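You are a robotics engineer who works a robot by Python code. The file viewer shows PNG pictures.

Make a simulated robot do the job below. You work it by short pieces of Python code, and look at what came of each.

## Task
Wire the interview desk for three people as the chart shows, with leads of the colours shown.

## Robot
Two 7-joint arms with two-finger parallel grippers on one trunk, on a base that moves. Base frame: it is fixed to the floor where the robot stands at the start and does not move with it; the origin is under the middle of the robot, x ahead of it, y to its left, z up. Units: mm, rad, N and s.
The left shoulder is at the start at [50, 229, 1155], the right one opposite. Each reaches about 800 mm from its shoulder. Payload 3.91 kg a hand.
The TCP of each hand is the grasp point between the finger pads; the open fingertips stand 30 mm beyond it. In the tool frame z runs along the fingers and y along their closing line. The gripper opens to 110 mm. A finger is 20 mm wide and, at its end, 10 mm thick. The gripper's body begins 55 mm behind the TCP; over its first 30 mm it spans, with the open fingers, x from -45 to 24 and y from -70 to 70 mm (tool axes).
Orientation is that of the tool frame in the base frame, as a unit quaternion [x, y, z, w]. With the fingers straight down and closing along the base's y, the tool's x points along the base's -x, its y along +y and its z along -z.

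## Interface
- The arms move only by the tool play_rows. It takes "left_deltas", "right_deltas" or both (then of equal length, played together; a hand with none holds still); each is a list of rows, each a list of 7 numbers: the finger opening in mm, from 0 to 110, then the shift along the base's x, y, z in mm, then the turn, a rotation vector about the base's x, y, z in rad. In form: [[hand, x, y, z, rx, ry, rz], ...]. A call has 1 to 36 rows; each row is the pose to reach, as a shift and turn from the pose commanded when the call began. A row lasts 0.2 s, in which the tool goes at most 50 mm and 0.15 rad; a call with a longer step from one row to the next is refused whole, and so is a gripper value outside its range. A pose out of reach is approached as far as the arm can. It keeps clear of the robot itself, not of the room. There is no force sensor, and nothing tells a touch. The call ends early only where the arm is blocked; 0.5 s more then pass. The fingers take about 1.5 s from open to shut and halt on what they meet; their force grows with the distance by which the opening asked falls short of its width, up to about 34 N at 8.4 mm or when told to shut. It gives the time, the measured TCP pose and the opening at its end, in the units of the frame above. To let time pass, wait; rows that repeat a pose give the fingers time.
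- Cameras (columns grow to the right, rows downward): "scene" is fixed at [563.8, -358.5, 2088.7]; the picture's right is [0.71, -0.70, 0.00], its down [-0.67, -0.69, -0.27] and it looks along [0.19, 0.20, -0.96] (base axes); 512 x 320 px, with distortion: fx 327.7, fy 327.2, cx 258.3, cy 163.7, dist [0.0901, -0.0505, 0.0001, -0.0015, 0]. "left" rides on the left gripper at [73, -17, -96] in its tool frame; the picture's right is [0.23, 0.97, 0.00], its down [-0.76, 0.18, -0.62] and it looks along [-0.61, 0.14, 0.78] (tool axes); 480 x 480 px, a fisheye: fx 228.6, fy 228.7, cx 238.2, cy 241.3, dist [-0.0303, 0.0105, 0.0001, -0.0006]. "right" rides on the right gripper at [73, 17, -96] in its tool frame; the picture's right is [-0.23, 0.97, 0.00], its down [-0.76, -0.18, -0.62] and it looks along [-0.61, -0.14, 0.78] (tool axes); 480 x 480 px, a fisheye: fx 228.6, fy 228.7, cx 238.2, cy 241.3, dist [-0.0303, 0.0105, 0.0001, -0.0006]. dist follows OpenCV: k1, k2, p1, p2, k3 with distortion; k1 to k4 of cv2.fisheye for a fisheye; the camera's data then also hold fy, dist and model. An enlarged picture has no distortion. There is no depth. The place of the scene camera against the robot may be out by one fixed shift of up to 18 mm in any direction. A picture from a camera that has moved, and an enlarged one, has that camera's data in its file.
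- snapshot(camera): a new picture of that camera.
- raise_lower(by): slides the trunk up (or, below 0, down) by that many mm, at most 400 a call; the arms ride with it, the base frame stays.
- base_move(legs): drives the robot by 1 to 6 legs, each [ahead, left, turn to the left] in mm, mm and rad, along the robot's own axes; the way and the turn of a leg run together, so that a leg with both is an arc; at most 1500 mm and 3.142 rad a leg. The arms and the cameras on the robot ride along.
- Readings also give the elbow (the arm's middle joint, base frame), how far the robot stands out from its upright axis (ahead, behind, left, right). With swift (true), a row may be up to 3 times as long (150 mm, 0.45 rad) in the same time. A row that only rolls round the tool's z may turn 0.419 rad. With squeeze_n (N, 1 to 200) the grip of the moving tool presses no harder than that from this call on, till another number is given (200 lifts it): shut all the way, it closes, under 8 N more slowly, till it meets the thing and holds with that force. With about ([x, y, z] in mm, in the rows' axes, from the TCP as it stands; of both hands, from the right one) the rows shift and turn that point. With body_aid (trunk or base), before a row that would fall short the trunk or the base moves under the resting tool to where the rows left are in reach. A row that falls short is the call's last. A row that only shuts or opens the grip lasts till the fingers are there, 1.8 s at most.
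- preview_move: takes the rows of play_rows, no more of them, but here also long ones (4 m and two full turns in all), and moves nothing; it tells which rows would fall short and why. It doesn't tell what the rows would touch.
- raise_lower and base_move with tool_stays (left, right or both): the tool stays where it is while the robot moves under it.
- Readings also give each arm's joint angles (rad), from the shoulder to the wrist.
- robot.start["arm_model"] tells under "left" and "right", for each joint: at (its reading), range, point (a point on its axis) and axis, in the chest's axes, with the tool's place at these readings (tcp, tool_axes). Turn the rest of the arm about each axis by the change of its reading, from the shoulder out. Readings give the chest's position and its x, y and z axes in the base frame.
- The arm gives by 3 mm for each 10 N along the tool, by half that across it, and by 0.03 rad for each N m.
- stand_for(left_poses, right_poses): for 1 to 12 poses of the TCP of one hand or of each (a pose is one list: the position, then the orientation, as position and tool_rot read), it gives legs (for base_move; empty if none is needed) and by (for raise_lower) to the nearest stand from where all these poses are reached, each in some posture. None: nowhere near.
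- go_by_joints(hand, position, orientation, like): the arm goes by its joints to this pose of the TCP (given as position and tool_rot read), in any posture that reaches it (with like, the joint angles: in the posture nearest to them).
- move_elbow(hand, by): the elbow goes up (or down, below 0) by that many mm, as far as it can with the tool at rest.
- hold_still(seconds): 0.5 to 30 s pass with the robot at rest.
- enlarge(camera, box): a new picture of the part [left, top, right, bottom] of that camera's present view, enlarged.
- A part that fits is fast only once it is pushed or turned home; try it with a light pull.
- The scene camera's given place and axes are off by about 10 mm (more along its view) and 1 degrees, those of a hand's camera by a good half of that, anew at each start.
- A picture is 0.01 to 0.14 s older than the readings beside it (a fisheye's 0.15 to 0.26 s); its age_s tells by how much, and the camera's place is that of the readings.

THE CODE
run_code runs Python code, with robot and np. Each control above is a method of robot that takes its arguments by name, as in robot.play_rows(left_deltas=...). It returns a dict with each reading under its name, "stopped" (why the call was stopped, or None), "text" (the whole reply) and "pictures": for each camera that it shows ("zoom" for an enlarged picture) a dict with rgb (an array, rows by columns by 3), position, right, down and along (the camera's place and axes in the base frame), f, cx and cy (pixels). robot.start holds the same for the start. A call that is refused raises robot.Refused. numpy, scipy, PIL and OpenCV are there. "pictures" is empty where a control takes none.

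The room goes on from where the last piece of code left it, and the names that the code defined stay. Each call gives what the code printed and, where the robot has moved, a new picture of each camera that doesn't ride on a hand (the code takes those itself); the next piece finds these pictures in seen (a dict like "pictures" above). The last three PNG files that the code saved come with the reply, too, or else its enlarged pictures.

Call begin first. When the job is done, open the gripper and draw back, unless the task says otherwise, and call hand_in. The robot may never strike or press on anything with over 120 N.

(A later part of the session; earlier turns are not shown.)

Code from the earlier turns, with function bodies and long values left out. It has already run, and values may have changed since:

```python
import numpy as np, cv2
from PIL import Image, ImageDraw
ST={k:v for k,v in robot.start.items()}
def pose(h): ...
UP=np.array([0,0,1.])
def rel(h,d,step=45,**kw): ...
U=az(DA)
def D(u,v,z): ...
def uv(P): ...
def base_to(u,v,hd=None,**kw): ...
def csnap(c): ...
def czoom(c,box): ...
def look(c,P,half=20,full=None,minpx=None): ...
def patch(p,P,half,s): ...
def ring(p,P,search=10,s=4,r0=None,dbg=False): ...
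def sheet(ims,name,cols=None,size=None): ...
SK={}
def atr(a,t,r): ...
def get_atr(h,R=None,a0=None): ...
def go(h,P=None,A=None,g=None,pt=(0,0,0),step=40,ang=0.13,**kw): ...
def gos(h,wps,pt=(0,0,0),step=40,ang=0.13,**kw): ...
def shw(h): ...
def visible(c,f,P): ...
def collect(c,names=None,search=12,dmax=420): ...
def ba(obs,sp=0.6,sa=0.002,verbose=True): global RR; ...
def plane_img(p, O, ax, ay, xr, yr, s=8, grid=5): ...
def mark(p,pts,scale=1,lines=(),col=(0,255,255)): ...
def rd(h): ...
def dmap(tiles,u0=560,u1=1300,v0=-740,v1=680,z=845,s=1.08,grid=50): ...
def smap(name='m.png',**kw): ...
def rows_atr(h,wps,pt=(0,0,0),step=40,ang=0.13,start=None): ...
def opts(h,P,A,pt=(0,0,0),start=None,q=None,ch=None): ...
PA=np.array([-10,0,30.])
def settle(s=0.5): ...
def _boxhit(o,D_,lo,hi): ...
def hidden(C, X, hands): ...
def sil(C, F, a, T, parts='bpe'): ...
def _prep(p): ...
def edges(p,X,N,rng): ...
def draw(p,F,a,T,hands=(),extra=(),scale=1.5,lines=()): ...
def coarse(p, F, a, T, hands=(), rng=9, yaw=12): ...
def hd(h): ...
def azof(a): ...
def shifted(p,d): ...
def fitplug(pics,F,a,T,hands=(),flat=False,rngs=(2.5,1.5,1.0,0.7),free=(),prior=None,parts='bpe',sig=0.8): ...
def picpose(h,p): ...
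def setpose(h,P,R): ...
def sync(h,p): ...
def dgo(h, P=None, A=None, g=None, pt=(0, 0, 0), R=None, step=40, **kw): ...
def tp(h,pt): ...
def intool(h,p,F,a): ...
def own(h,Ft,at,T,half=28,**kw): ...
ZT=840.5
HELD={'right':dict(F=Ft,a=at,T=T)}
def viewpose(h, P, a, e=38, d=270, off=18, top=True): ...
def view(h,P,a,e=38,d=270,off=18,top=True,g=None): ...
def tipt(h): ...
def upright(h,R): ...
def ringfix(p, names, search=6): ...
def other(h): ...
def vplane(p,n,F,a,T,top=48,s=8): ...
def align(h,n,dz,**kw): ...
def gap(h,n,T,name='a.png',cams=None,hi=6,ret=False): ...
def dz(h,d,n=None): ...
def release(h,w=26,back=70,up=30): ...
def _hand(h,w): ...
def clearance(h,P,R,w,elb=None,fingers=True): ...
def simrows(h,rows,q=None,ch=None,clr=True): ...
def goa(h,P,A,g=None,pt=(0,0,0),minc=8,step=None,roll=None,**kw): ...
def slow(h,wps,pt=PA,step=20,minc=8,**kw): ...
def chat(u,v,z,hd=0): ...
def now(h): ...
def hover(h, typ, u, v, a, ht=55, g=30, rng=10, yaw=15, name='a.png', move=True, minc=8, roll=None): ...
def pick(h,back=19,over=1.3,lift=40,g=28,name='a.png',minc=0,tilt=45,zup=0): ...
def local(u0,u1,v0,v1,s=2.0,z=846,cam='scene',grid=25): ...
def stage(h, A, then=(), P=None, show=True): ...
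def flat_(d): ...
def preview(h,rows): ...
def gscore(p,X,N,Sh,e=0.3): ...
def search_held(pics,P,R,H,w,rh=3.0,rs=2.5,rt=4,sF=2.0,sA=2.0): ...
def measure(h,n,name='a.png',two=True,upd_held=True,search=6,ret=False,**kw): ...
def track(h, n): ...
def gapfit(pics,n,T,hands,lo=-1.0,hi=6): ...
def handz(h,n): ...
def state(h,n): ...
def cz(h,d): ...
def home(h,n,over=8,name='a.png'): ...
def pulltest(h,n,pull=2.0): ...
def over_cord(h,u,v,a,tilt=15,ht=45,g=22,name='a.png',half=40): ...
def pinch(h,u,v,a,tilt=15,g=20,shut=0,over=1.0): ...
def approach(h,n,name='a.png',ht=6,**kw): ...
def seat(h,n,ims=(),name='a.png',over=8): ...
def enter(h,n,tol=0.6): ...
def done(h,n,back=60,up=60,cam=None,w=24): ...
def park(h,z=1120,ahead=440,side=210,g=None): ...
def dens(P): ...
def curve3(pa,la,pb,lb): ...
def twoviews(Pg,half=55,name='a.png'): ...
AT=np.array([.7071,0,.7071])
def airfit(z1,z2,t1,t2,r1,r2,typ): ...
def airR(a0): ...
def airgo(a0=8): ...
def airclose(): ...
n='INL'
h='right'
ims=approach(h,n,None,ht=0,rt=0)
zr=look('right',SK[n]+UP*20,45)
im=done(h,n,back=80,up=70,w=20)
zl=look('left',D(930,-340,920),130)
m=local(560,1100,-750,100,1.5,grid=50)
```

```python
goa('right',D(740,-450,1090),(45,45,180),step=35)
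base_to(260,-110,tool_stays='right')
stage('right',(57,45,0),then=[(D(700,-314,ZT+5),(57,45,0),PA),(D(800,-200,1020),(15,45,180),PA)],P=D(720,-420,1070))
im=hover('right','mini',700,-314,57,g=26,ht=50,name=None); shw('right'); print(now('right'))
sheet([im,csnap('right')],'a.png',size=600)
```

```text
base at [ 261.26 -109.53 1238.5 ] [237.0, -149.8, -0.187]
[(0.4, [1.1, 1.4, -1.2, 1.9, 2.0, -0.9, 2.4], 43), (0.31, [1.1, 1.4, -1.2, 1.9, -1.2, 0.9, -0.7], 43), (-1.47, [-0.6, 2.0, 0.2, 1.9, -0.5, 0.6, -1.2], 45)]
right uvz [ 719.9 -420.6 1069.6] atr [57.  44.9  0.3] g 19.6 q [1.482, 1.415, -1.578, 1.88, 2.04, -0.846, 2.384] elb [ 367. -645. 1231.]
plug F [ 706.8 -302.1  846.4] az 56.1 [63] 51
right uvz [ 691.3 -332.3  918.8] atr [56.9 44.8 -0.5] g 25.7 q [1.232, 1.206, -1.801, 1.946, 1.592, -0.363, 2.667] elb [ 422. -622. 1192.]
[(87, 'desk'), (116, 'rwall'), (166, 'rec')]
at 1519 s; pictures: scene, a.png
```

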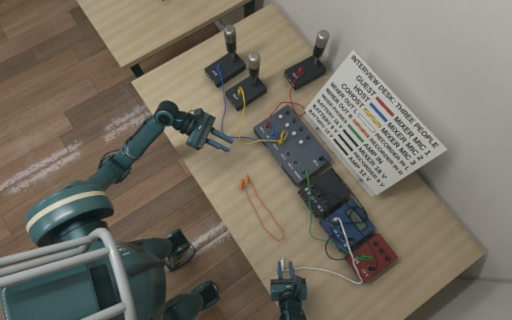

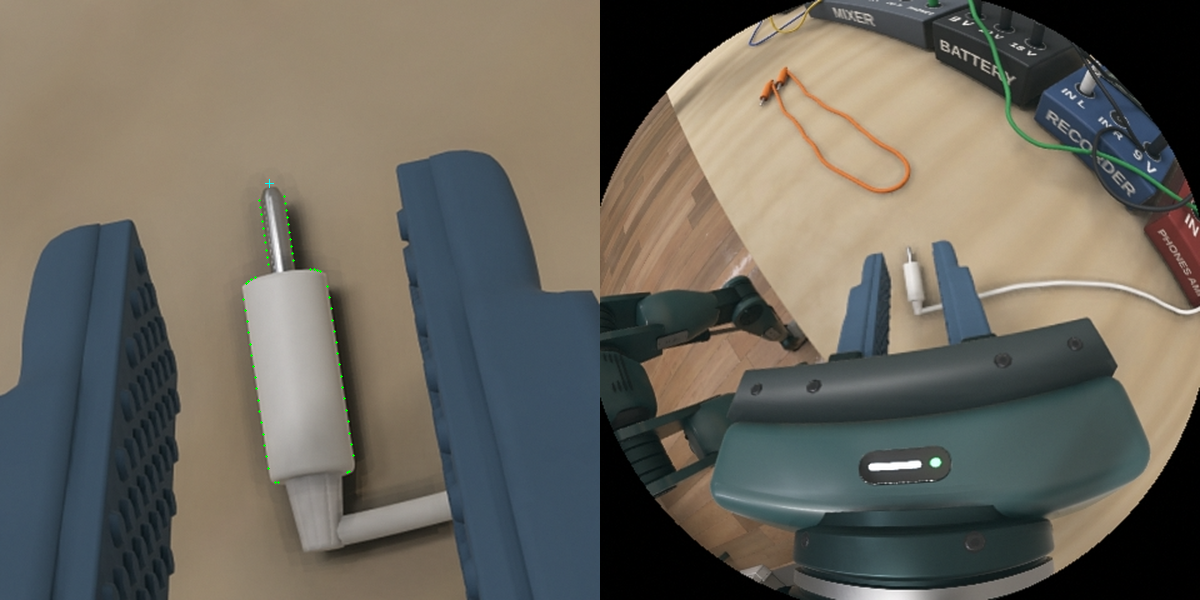

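```python
pick('right',g=24,back=20,name='a.png'); shw('right')
slow('right',[((740,-290,960),(55,45,0)),((790,-250,1030),(45,45,0))],step=12)
for o in opts('right',D(830,-200,1040),(10,45,180),PA): print(o[0],o[1])
look('left',D(820,-330,950),200)
```

```text
low F [ 706.2 -301.7  846.4] az 56.1 [64] 53 z est [853.7 854.9 853.7]
width 10.7 10.7
in hand [ 8.7 -0.1 40.6] [ 0.   0.7 -0.1  0.   0. ] 52
right uvz [ 689.8 -330.   907.5] atr [56.2 44.9  0.2] g 10.7 q [1.185, 1.197, -1.789, 1.943, 1.513, -0.337, 2.74] elb [ 422. -627. 1182.]
-180 (0.0, 0.15, array([ 1.16,  0.58, -1.24,  1.92,  0.6 , -1.37,  1.06]), array([ 553., -500., 1135.]), 0.16, (148, 'batt'))
180 (78.0, 0.04, array([ 0.6 , -0.37,  0.39,  1.88,  0.14, -1.88,  2.92]), array([ 489., -240., 1005.]), 0.36, (156, 'batt'))
at 1529 s; pictures: scene, a.png
```

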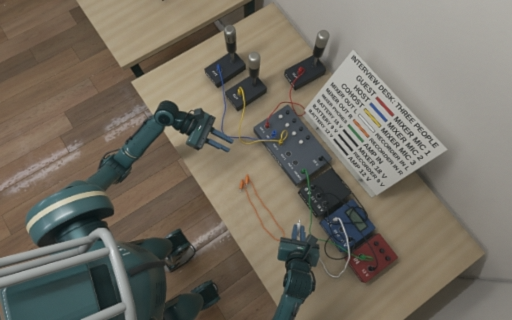

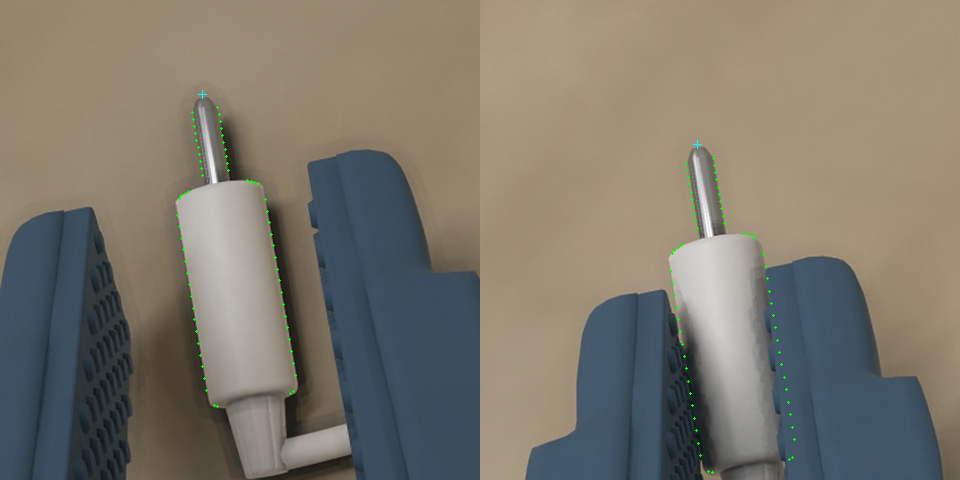

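```python
goa('right',D(830,-200,1040),(10,45,180),pt=PA,step=15)
goa('left',D(800,150,1080),(-60,68,0),step=35)
base_to(320,0,tool_stays='both'); settle(); shw('right'); shw('left')
sheet([look('left',D(860,-250,970),200),local(560,1100,-600,100,1.2,grid=50)],'a.png',size=650)
```

```text
base at [ 319.19   -0.17 1238.6 ] [313.0, -50.6, -0.189]
right uvz [ 800.1 -202.1 1053. ] atr [ 10.5  44.9 180.5] g 10.7 q [1.0, 1.005, -1.103, 2.218, 0.682, -1.253, 0.988] elb [ 516. -486. 1145.]
left uvz [ 797.   150.9 1078.7] atr [-59.6  67.8  -0.1] g 20.3 q [0.281, 0.407, 0.007, 2.033, 1.274, -1.318, 2.541] elb [470. 350. 972.]
at 1538 s; pictures: scene, a.png
```

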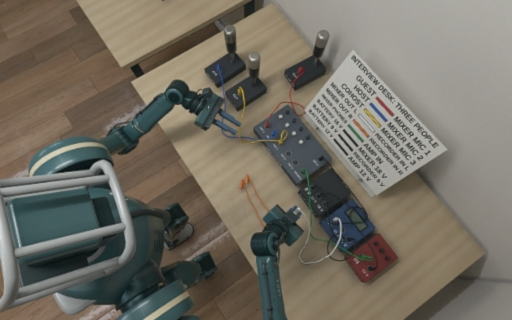

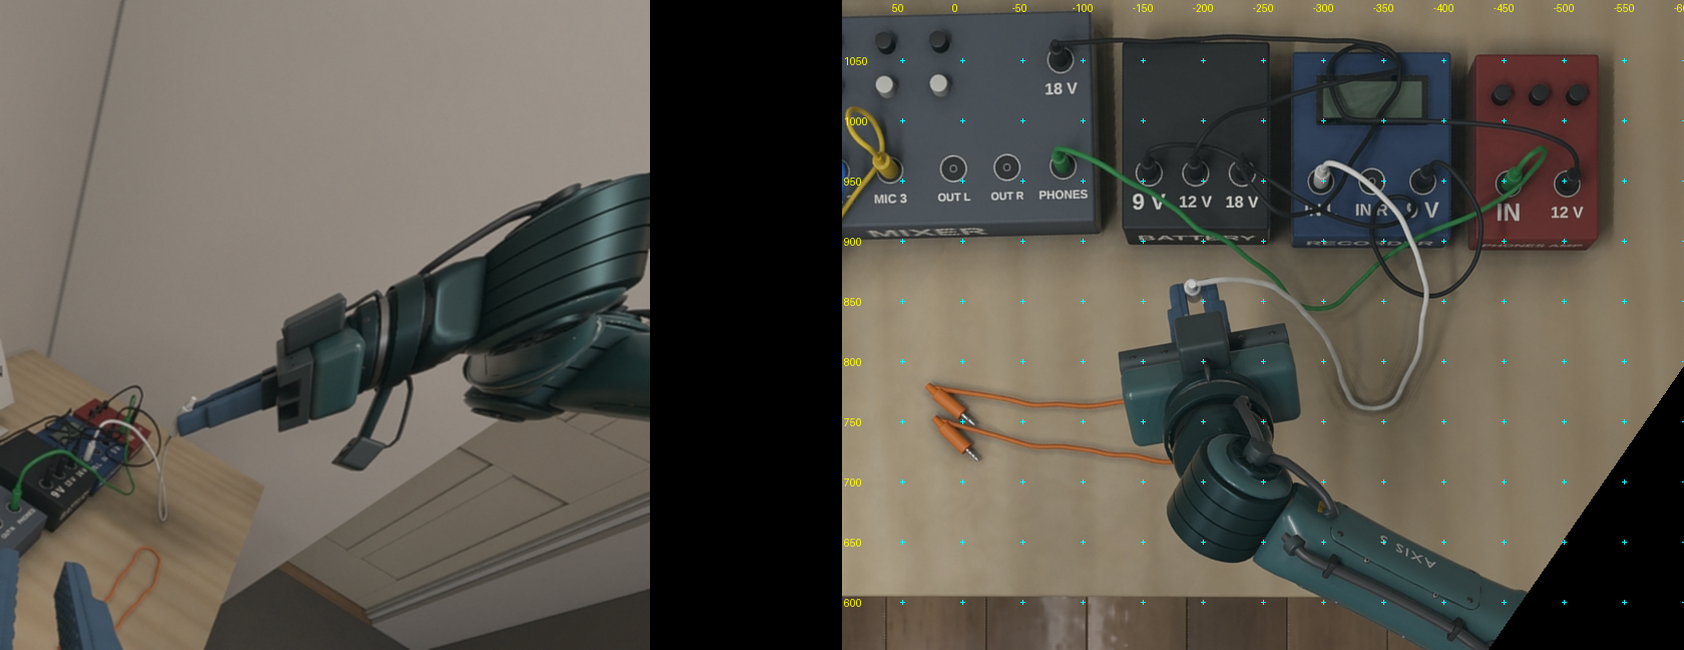

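```python
n='OUTL'; h='right'
view('left',SK[n]+UP*15,-55,40,300,g=20); shw('left'); print(now('left'))
goa(h,SK[n]+UP*145-U*15,(8,45,180),pt=PA,step=15)
goa(h,SK[n]+UP*30,(8,45,180),pt=tipt(h),step=12); settle(); shw(h); print(now(h))
zl=look('left',SK[n]+UP*30,120); zr=look('right',SK[n]+UP*20,60)
sheet([zl,Image.fromarray(zr['rgb']).rotate(180)],'a.png',size=720)
```

```text
left uvz [838.7 122.  997. ] atr [-55.4  70.1   0.1] g 20.3 q [0.229, 0.276, -0.08, 1.81, 1.168, -1.098, 2.327] elb [461. 313. 951.]
[(95, 'desk'), (95, 'mixer'), (112, 'cohostb')]
right uvz [925.2  -3.6 967.1] atr [  7.8  44.9 179.9] g 10.7 q [1.063, 0.204, -1.286, 1.388, 0.389, -1.192, 1.051] elb [ 636. -277. 1092.]
[(52, 'mixer'), (64, 'knobs'), (110, 'batt')]
at 1546 s; pictures: scene, a.png
```

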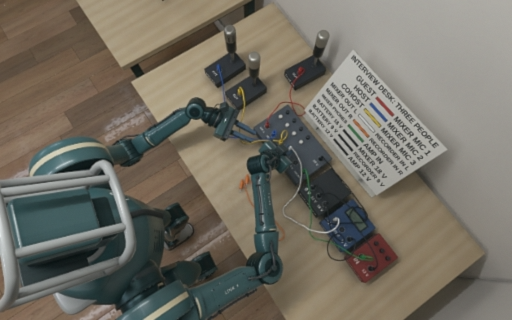

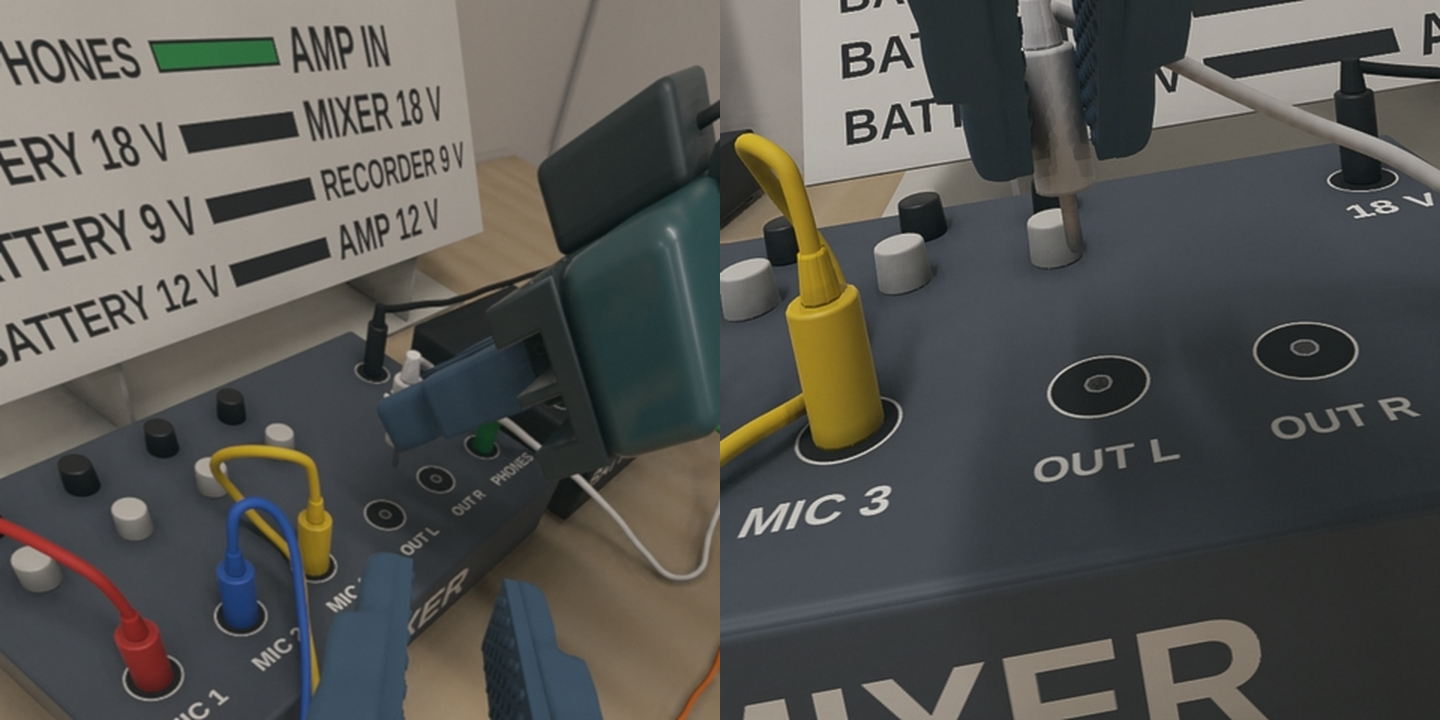

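```python
ims=approach(h,n,None,rt=0); ok=seat(h,n,ims,name='a.png')
```

```text
OUTL tip [ 0.16  0.67 12.15] lean [0.1 0.3] Ft [ 8.7  0.  40.7] h,s,y,th,ph [-0.   0.1  0.   0.   0. ] 62 [(array([0. , 0.6, 0.5]), [('OUTL', 90, 0.02)]), (array([ 1.6,  0.6, -0.6]), [('OUTL', 90, 0.01)])]
OUTL tip [-0.24 -0.74  3.97] lean [-0.1 -0.2] Ft [ 8.3  0.  40.4] h,s,y,th,ph [ 0.  -0.6  0.   0.   0. ] 45 [(array([0.2, 0.1, 0.4]), [('OUTL', 87, 0.02)])]
OUTL tip [0.67 0.21 2.8 ] lean [-0.1 -0.2] Ft [ 8.4  0.  40.4] h,s,y,th,ph [ 0.  -0.5  0.   0.   0. ] 45 [(array([-0.2, -0.5,  0.3]), [('OUTL', 85, 0.02)])]
OUTL tip [-0.22 -0.57  1.96] lean [-0.1 -0.2] Ft [ 8.2  0.  40.3] h,s,y,th,ph [ 0.  -0.7  0.   0.   0. ] 45 [(array([ 1.3, -0. ,  0.4]), [('OUTL', 85, 0.01)])]
OUTL tip [-0.59  0.58  1.98] lean [-0.2 -0.1] Ft [ 8.3  0.  40.3] h,s,y,th,ph [ 0.  -0.6  0.   0.   0. ] 45 [(array([-1.3,  0.5, -1. ]), [('OUTL', 85, 0.02)])]
OUTL tip [ 0.3   0.02 -3.41] lean [ 0.  -0.1] Ft [ 8.2  0.  40.3] h,s,y,th,ph [ 0.  -0.7  0.   0.   0. ] 45 [(array([ 0.8,  0.7, -0.3]), [('OUTL', 85, 0.02)])]
entered -3.4
OUTL cmd -5.0 hand 0.6 gap 0.95
OUTL cmd -8.0 hand -0.4 gap -0.05
OUTL cmd 1.6 hand -0.4 gap 0.1
pull ok True
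at 1560 s; pictures: scene, a.png
```

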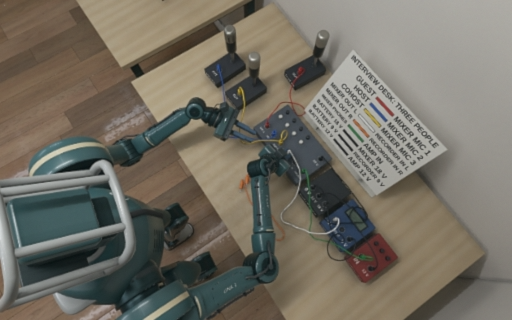

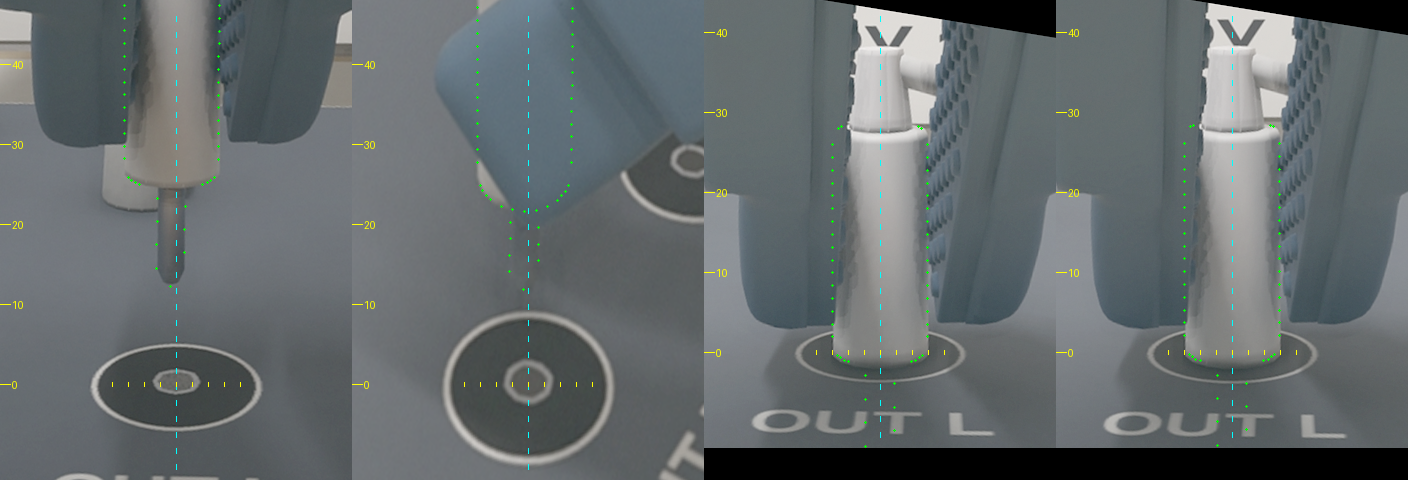

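```python
im=done(h,n,back=80,up=70,w=20)
goa('right',D(790,-480,1120),(20,45,180),step=35)
zl=look('left',D(900,-100,900),150)
goa('left',D(800,250,1080),(-55,65,0),step=35)
m=local(560,1100,-600,200,1.6,grid=50); m.save('m.png'); sheet([im,zl],'b.png',size=700)
```

```text
OUTL after release (0.0, [0.0]) [-0.3  0.4 -0.2]
at 1570 s; pictures: scene, m.png, b.png
```

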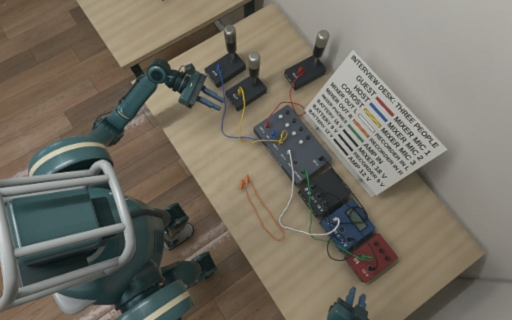

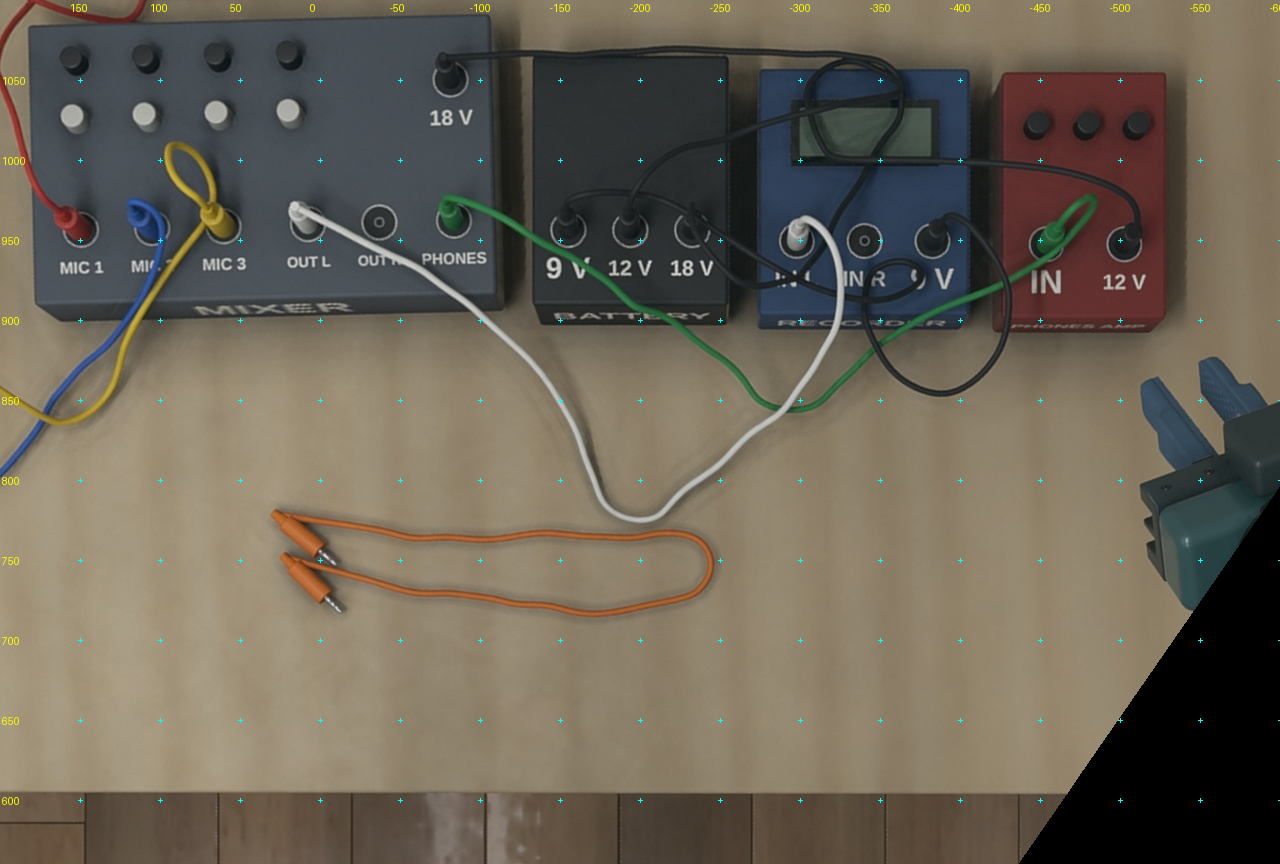

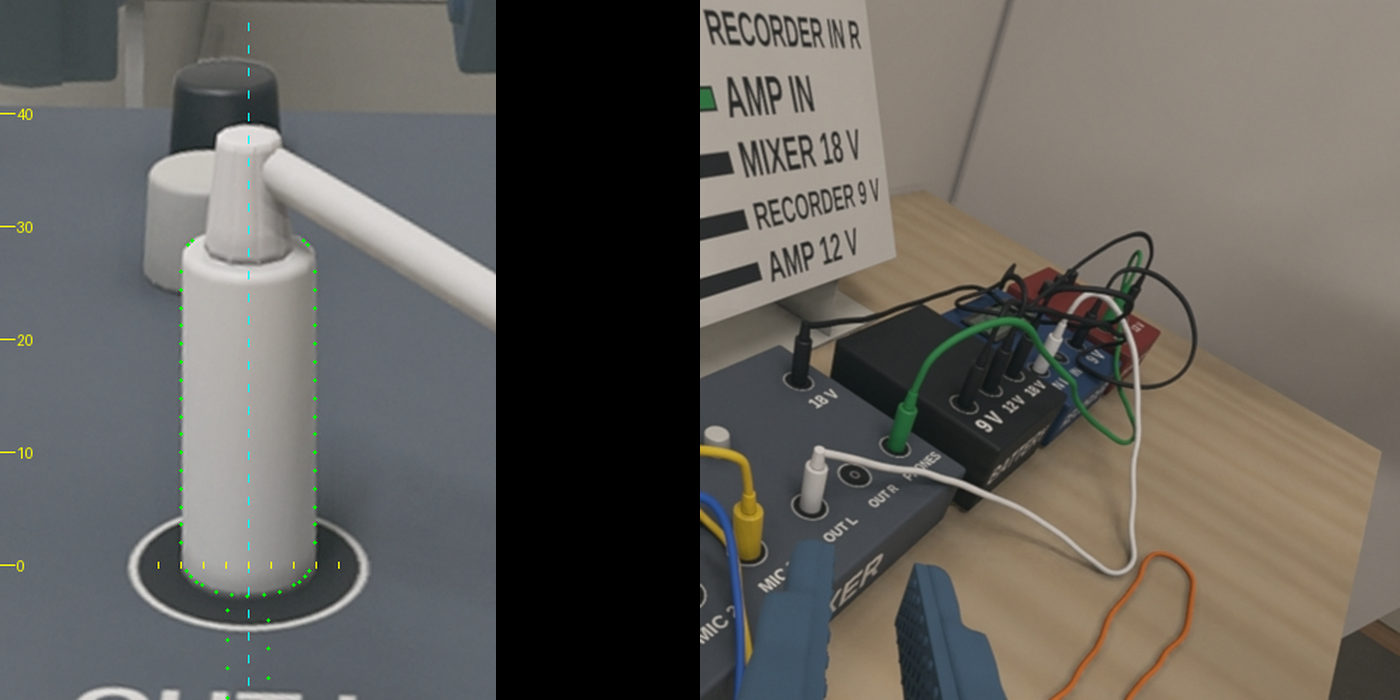

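```python
goa('right',D(720,-400,1080),(25,45,180),step=35); goa('left',D(760,60,1080),(-75,55,0),step=35)
base_to(255,-20,tool_stays='both')
rows=rows_atr('left',[(D(721,-135,ZT+45),(-97,22,0),None),(D(721,-135,ZT),(-97,20,0),None),(D(750,-140,960),(-92,35,0),None),(D(790,-170,1125),(-88,58,0),None)],PA,step=25)
print(simrows('left',rows),preview('left',rows)[:200])
im=over_cord('left',721,-135,-97,tilt=22,g=22,name=None); shw('left'); print(now('left'))
sheet([im,csnap('left')],'a.png',size=600)
```

```text
base at [ 254.26  -19.71 1238.6 ] [246.6, -59.8, -0.19]
(0.0, 0.36, array([ 1.15,  0.07, -0.82,  1.27,  1.47, -1.21,  2.52]), array([ 597.,  211., 1124.]), 0.09, (69, 'desk')) every row is in reach
left uvz [ 717.9 -133.3  918.6] atr [-96.5  22.    0.3] g 22.5 q [0.826, -0.072, -0.911, 1.237, 0.862, -1.529, 2.405] elb [ 544.  166. 1038.]
[(114, 'desk'), (124, 'mixer'), (125, 'batt')]
at 1577 s; pictures: scene, a.png
```

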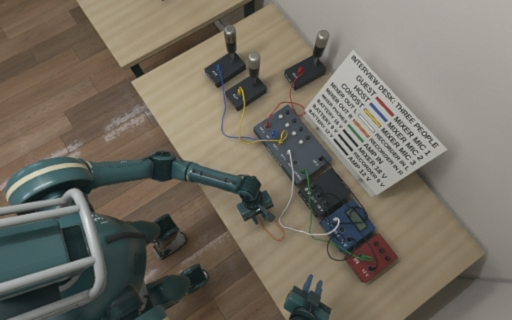

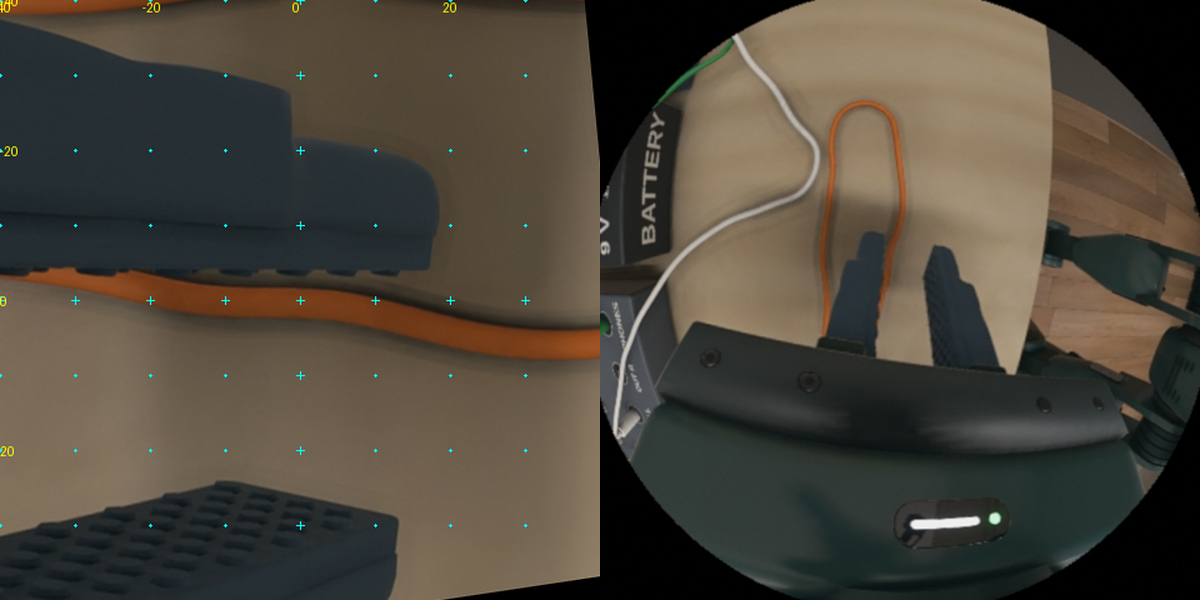

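```python
w=pinch('left',720.5,-135,-94,tilt=20,g=18,shut=1)
slow('left',[((725,-110,960),(-92,35,0)),((740,-100,1060),(-90,50,0)),((790,-150,1130),(-88,58,0))],step=8); settle(2.5); shw('left'); print(ST['left_grip_width'])
goa('right',D(700,-290,1010),(35,50,180),g=30,step=30); settle(1)
fr=csnap('right'); zr=look('right',D(790,-110,960),130,fr)
sheet([Image.fromarray(zr['rgb']).rotate(180),local(560,1000,-400,150,1.4,grid=50)],'a.png',size=650)
```

```text
pinch 2.5 2.7
left uvz [ 787.5 -130.4 1153.1] atr [-88.3  57.8  -0.2] g 2.3 q [1.005, -0.073, -0.48, 1.309, 1.192, -1.473, 2.463] elb [ 576.  173. 1087.]
2.3
at 1596 s; pictures: scene, a.png
```

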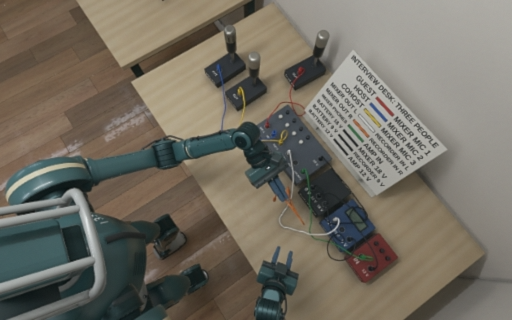

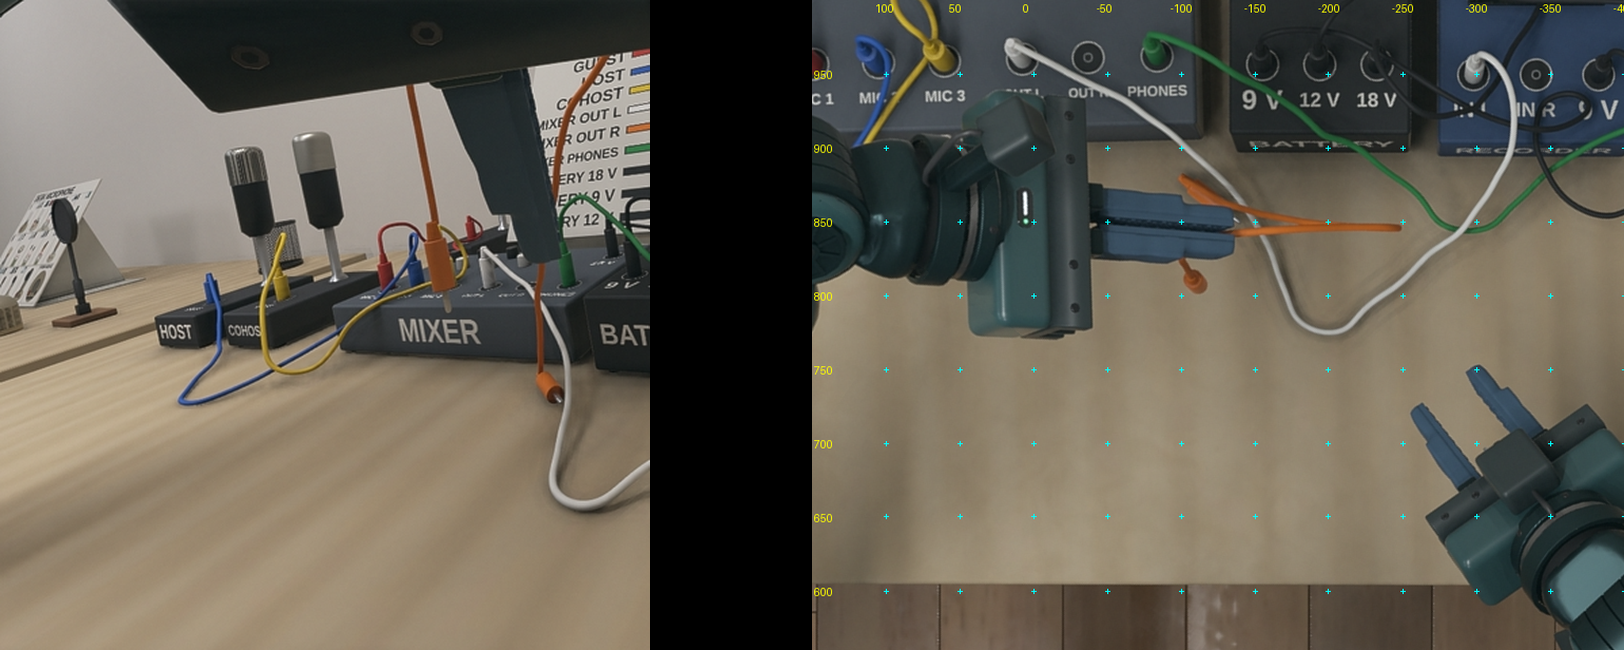

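```python
wps=[((830,-70,1200),(-85,65,0)),((830,-70,1290),(-85,72,0)),((790,-90,1360),(-85,78,0))]
rows=rows_atr('left',[(D(*P),A,None) for P,A in wps],PA,step=20); print(simrows('left',rows),preview('left',rows)[:200])
slow('left',wps[:2],step=6); settle(1.5); shw('left')
fr=csnap('right'); zr=look('right',D(830,-110,930),130,fr)
sheet([Image.fromarray(zr['rgb']).rotate(180),local(560,1000,-400,150,1.4,grid=50)],'a.png',size=650)
```

```text
(0.0, 0.36, array([ 1.44,  0.29, -0.7 ,  1.33,  1.86, -1.13,  2.64]), array([ 609.,  278., 1216.]), 0.08, (194, 'desk')) every row is in reach
left uvz [ 828.9  -45.1 1308.6] atr [-85.1  72.    0.2] g 2.6 q [1.246, 0.002, -0.225, 1.19, 1.377, -1.543, 2.473] elb [ 607.  200. 1161.]
at 1605 s; pictures: scene, a.png
```

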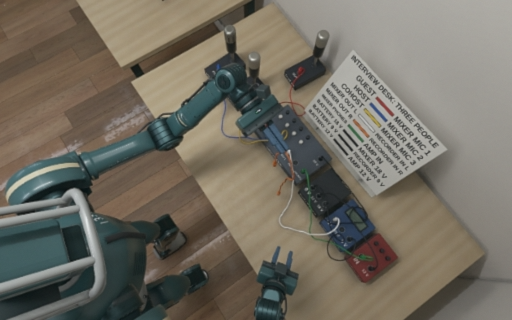

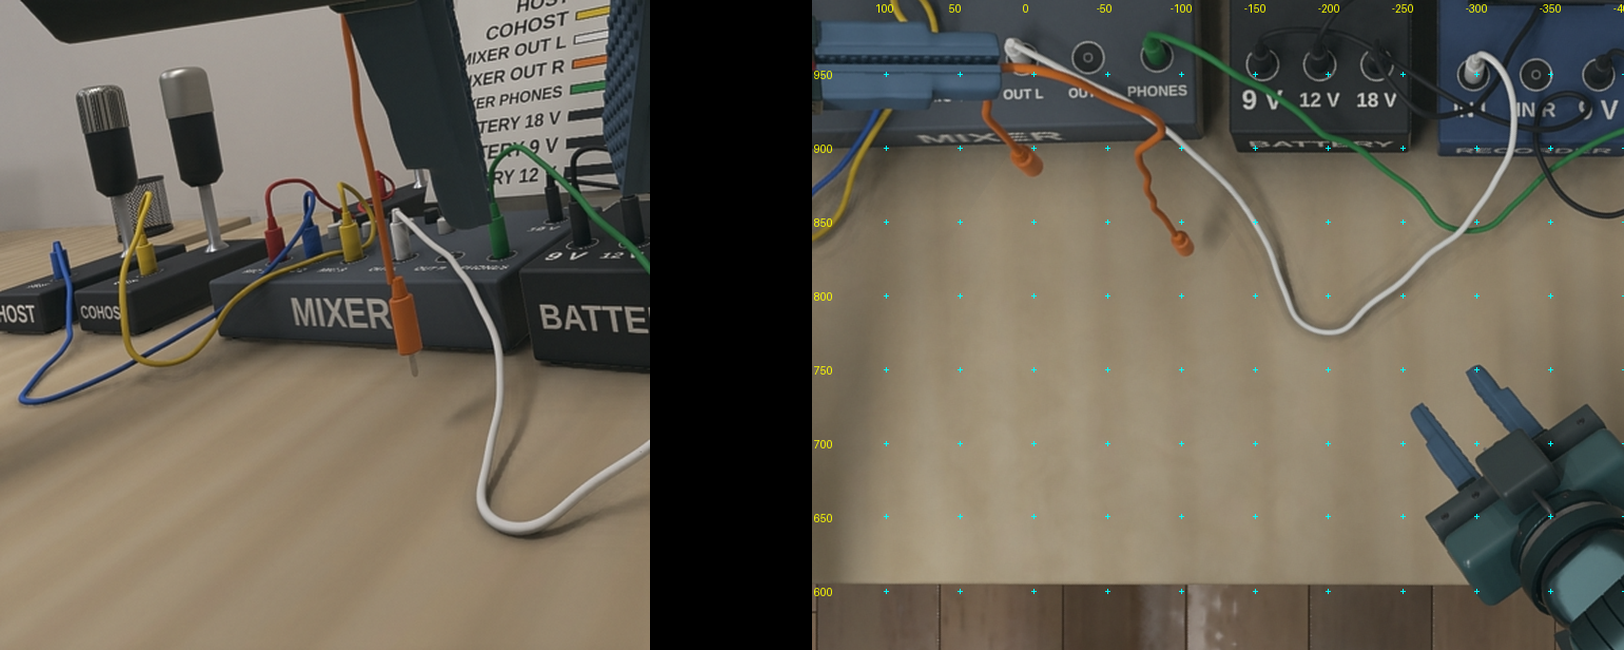

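```python
slow('left',[((815,-70,1332),(-85,72,0))],step=5); settle(3)
Pg=D(808,-112,950)
z1,z2=twoviews(Pg); shw('right')
```

```text
right uvz [ 715.9 -112.2  994.9] atr [  9.9  44.7 179.9] g 29.3 q [0.806, 0.602, -1.148, 2.149, 0.312, -1.473, 1.079] elb [ 495. -416. 1064.]
at 1620 s; pictures: scene, a.png
```

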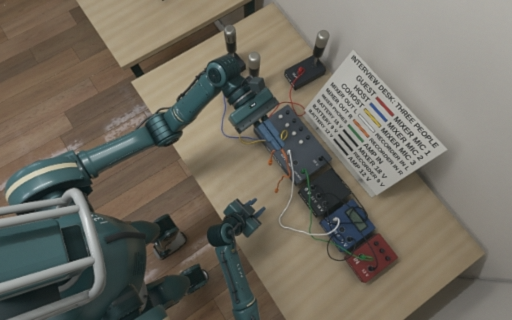

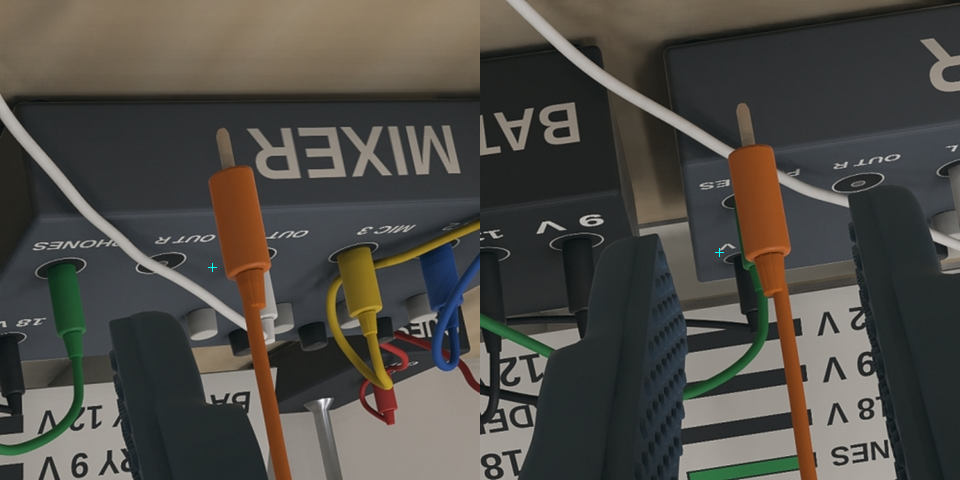

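```python
ims=airfit(z1,z2,(222,130),(742-480,105),(246,270),(768-480,250),'mini')
ims.append(airgo(8)); sheet(ims,'a.png')
```

```text
air F [815.9 -96.2 920.3] lean [-2.1 -0.9] [0.65, 0.65] [0.24, 0.24] [69, 64] 133
in tool err [ 1.2  0.9 -0.3] a [0.7  0.01 0.71] [64, 50] 114
in tool err [0.1 0.6 0.6] a [0.7  0.   0.71] [64, 48] 112
at 1625 s; pictures: scene, a.png
```

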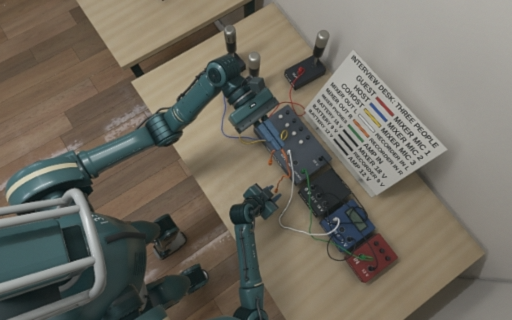

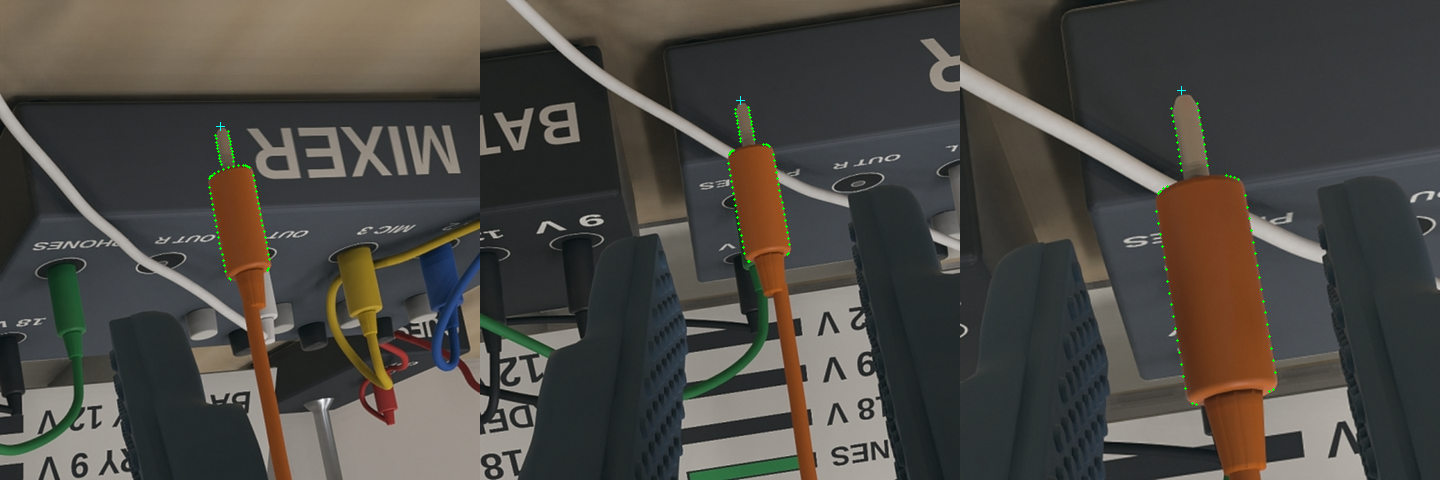

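```python
im=airclose(); n='OUTR'; h='right'
slow('left',[((790,60,1240),(-65,70,0))],step=7)
rel('right',D(10,0,70),step=12)
base_to(310,-20,tool_stays='both')
goa(h,SK[n]+UP*120-U*15,(8,45,180),pt=PA,step=12)
goa(h,SK[n]+UP*35,(8,45,180),pt=tipt(h),step=10)
Pt,A=viewpose('left',SK[n]+UP*15,-52,46,390); print(uv(Pt),A)
goa('left',Pt,A,step=8); settle(1.5); shw('left'); shw('right')
zl=look('left',SK[n]+UP*30,150); zr=look('right',SK[n]+UP*20,60)
sheet([im,zl,Image.fromarray(zr['rgb']).rotate(180)],'a.png',size=540)
```

```text
width 10.5
in hand [ 7.7  0.3 40.8] [0.  0.  0.3 0.  0. ] 76
base at [ 310.23  -20.6  1238.7 ] [298.5, -69.6, -0.191]
[ 802.61  116.26 1076.71] (-52, 64, 0)
left uvz [ 802.8  114.1 1077.5] atr [-52.1  64.2   0.1] g 2.1 q [1.285, 1.154, -1.506, 2.079, 1.26, -0.335, -3.018] elb [ 511.  479. 1198.]
right uvz [925.5 -46.6 972. ] atr [  8.2  44.9 180.1] g 10.5 q [0.984, 0.229, -1.148, 1.412, 0.351, -1.201, 0.93] elb [ 615. -307. 1076.]
at 1653 s; pictures: scene, a.png
```

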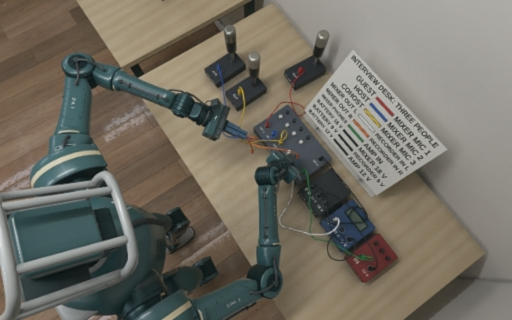

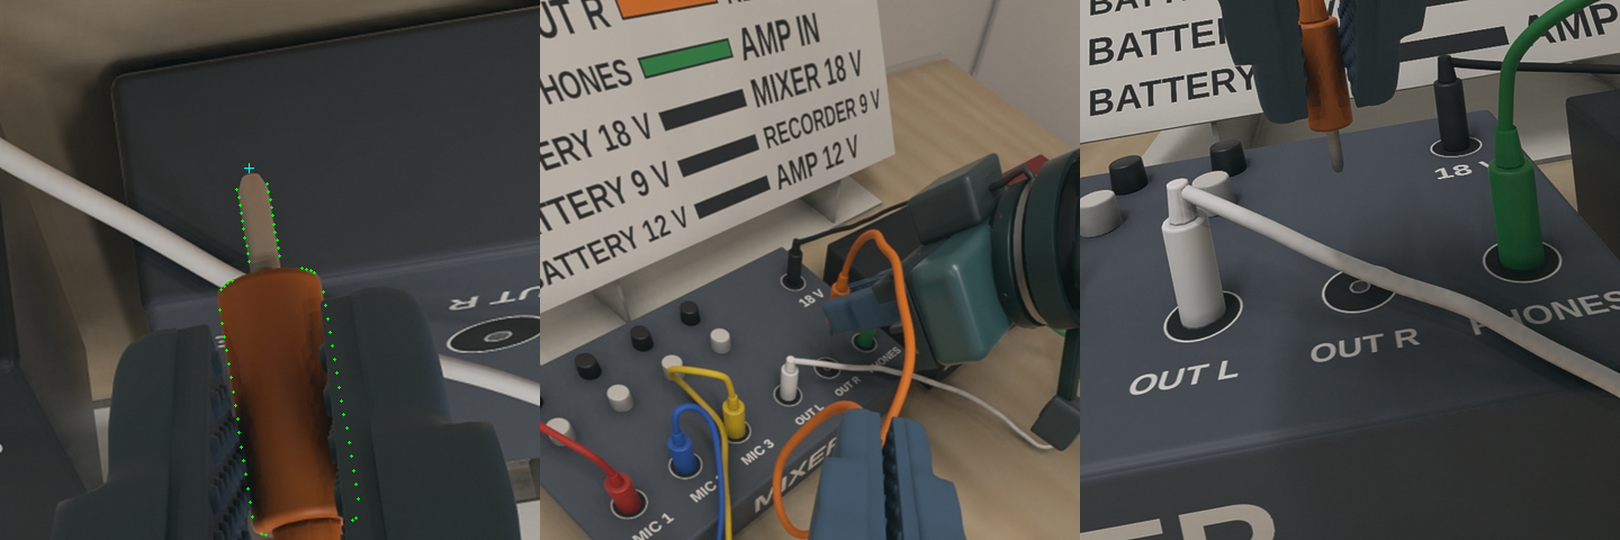

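```python
ims=approach(h,n,None,ht=2,rt=0)
zl=look('left',SK[n]+UP*20,45); zr=look('right',SK[n]+UP*20,45)
sheet(ims+[zl,Image.fromarray(zr['rgb']).rotate(180)],'a.png',size=420)
```

```text
OUTR tip [0.02 0.22 7.85] lean [ 0.1 -0.3] Ft [ 7.1  0.  41.4] h,s,y,th,ph [-0.8  0.1  0.   0.   0. ] 52 [(array([-0.5, -0.2, -0.7]), [('OUTR', 71, 0.01)]), (array([ 1.2,  0.7, -1.3]), [('OUTR', 58, 0.02)])]
at 1656 s; pictures: scene, a.png
```

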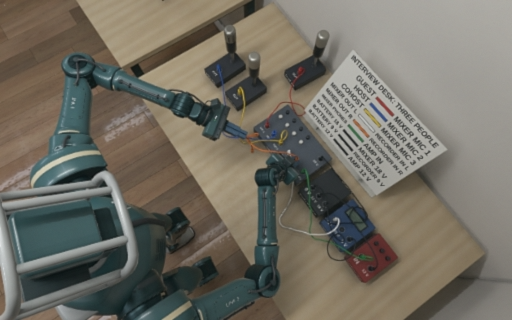

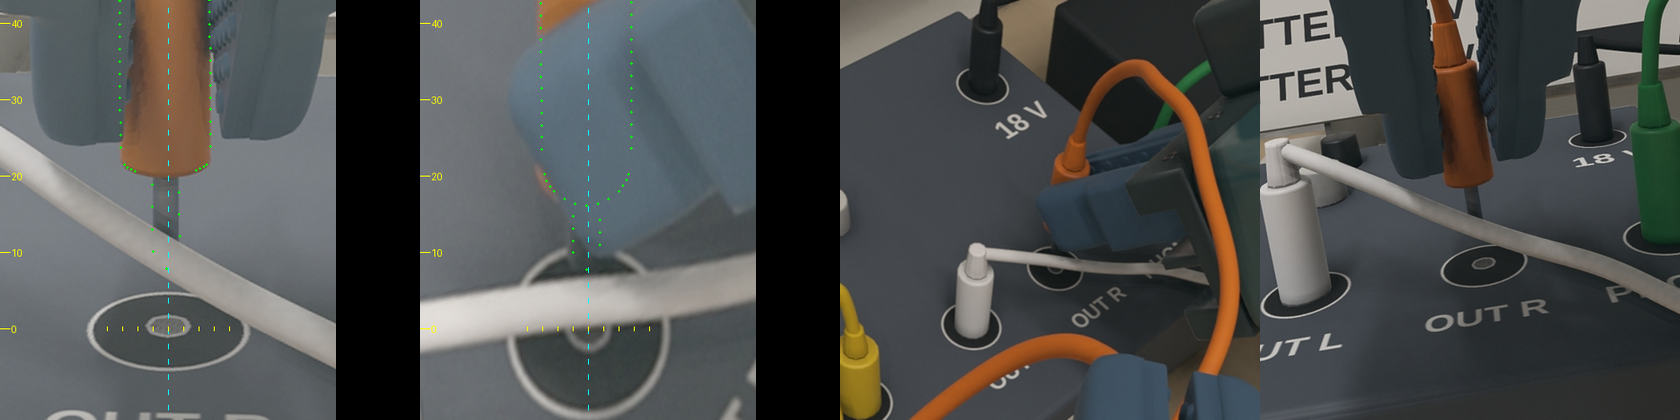

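```python
H=HELD[h]; p=H['pics'][1]; P,R=pose(h); F=P+R@H['F']; a=R@H['a']
S=SK[n]; w=S-p['position']; w[2]=0; w/=np.linalg.norm(w); ax=np.cross(w,UP); print(uv(ax))
acc=[]
for i in range(4):
    z=look('left',SK[n]+UP*18,25); z,d,rs=ringfix(z,[n]); acc.append(np.array(plane_img(z,S,ax,-UP,(-14,14),(-50,4),16,0)).astype(float))
A_=np.mean(acc,0); im=Image.fromarray((255*np.clip(A_/160,0,1)**0.8).astype(np.uint8)); d=ImageDraw.Draw(im)
for x in (-5.9,-1.75,0,1.75,5.9):
    for z in range(0,54*16,24): d.line([((14+x)*16,z),((14+x)*16,z+5)],fill=(0,255,0))
im.save('a.png'); print((F-S)@ax)
```

```text
[-0.79 -0.61  0.  ]
-0.18903788512306507
at 1657 s; pictures: a.png
```

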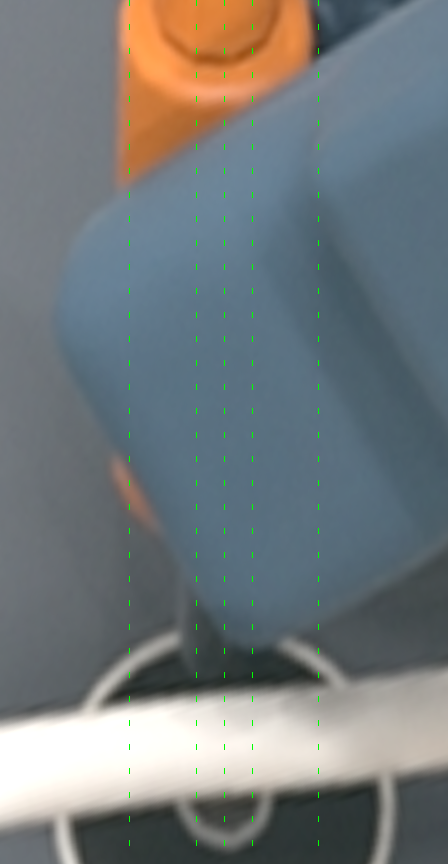

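```python
H['F']=H['F']+np.array([-0.78,0,0.78])+0.35*AT; H['a']=H['a']+0.018*np.array([-.707,0,.707]); H['a']/=np.linalg.norm(H['a']); print(H['F'],H['a'])
ok=seat(h,n,[],name='a.png')
zl=look('left',SK[n]+UP*20,45); zr=look('right',SK[n]+UP*20,45)
sheet([zl,Image.fromarray(zr['rgb']).rotate(180)],'b.png',size=600)
```

```text
[ 6.58  0.   42.46] [0.69 0.   0.73]
OUTR tip [1.86 0.06 2.31] lean [0.3 0.4] Ft [ 6.8  0.  42.7] h,s,y,th,ph [0.  0.4 0.  0.  0. ] 46 [(array([ 0.2, -0.7,  0.3]), [('OUTR', 63, 0.02)])]
OUTR tip [0.91 0.46 1.4 ] lean [0.2 0.4] Ft [ 6.7 -0.1 42.6] h,s,y,th,ph [ 0.   0.2 -0.1  0.   0. ] 49 [(array([-0.5, -0.5,  0.1]), [('OUTR', 56, 0.01)])]
OUTR tip [ 0.1  -0.38  2.53] lean [0.2 0.3] Ft [ 6.7 -0.1 42.6] h,s,y,th,ph [ 0.   0.2 -0.1  0.   0. ] 47 [(array([ 0.6, -0.5, -0.8]), [('OUTR', 59, 0.01)])]
OUTR tip [ 0.43  0.03 -4.93] lean [0.1 0.3] Ft [ 6.8  0.  42.6] h,s,y,th,ph [0.  0.2 0.  0.  0. ] 44 [(array([ 1.4, -0.8, -1.2]), [('OUTR', 57, 0.02)])]
entered -4.9
OUTR cmd -5.0 hand None gap 0.3
OUTR cmd -8.0 hand -0.2 gap 0.0
OUTR cmd 1.8 hand -0.0 gap -0.05
pull ok True
at 1668 s; pictures: scene, a.png, b.png
```

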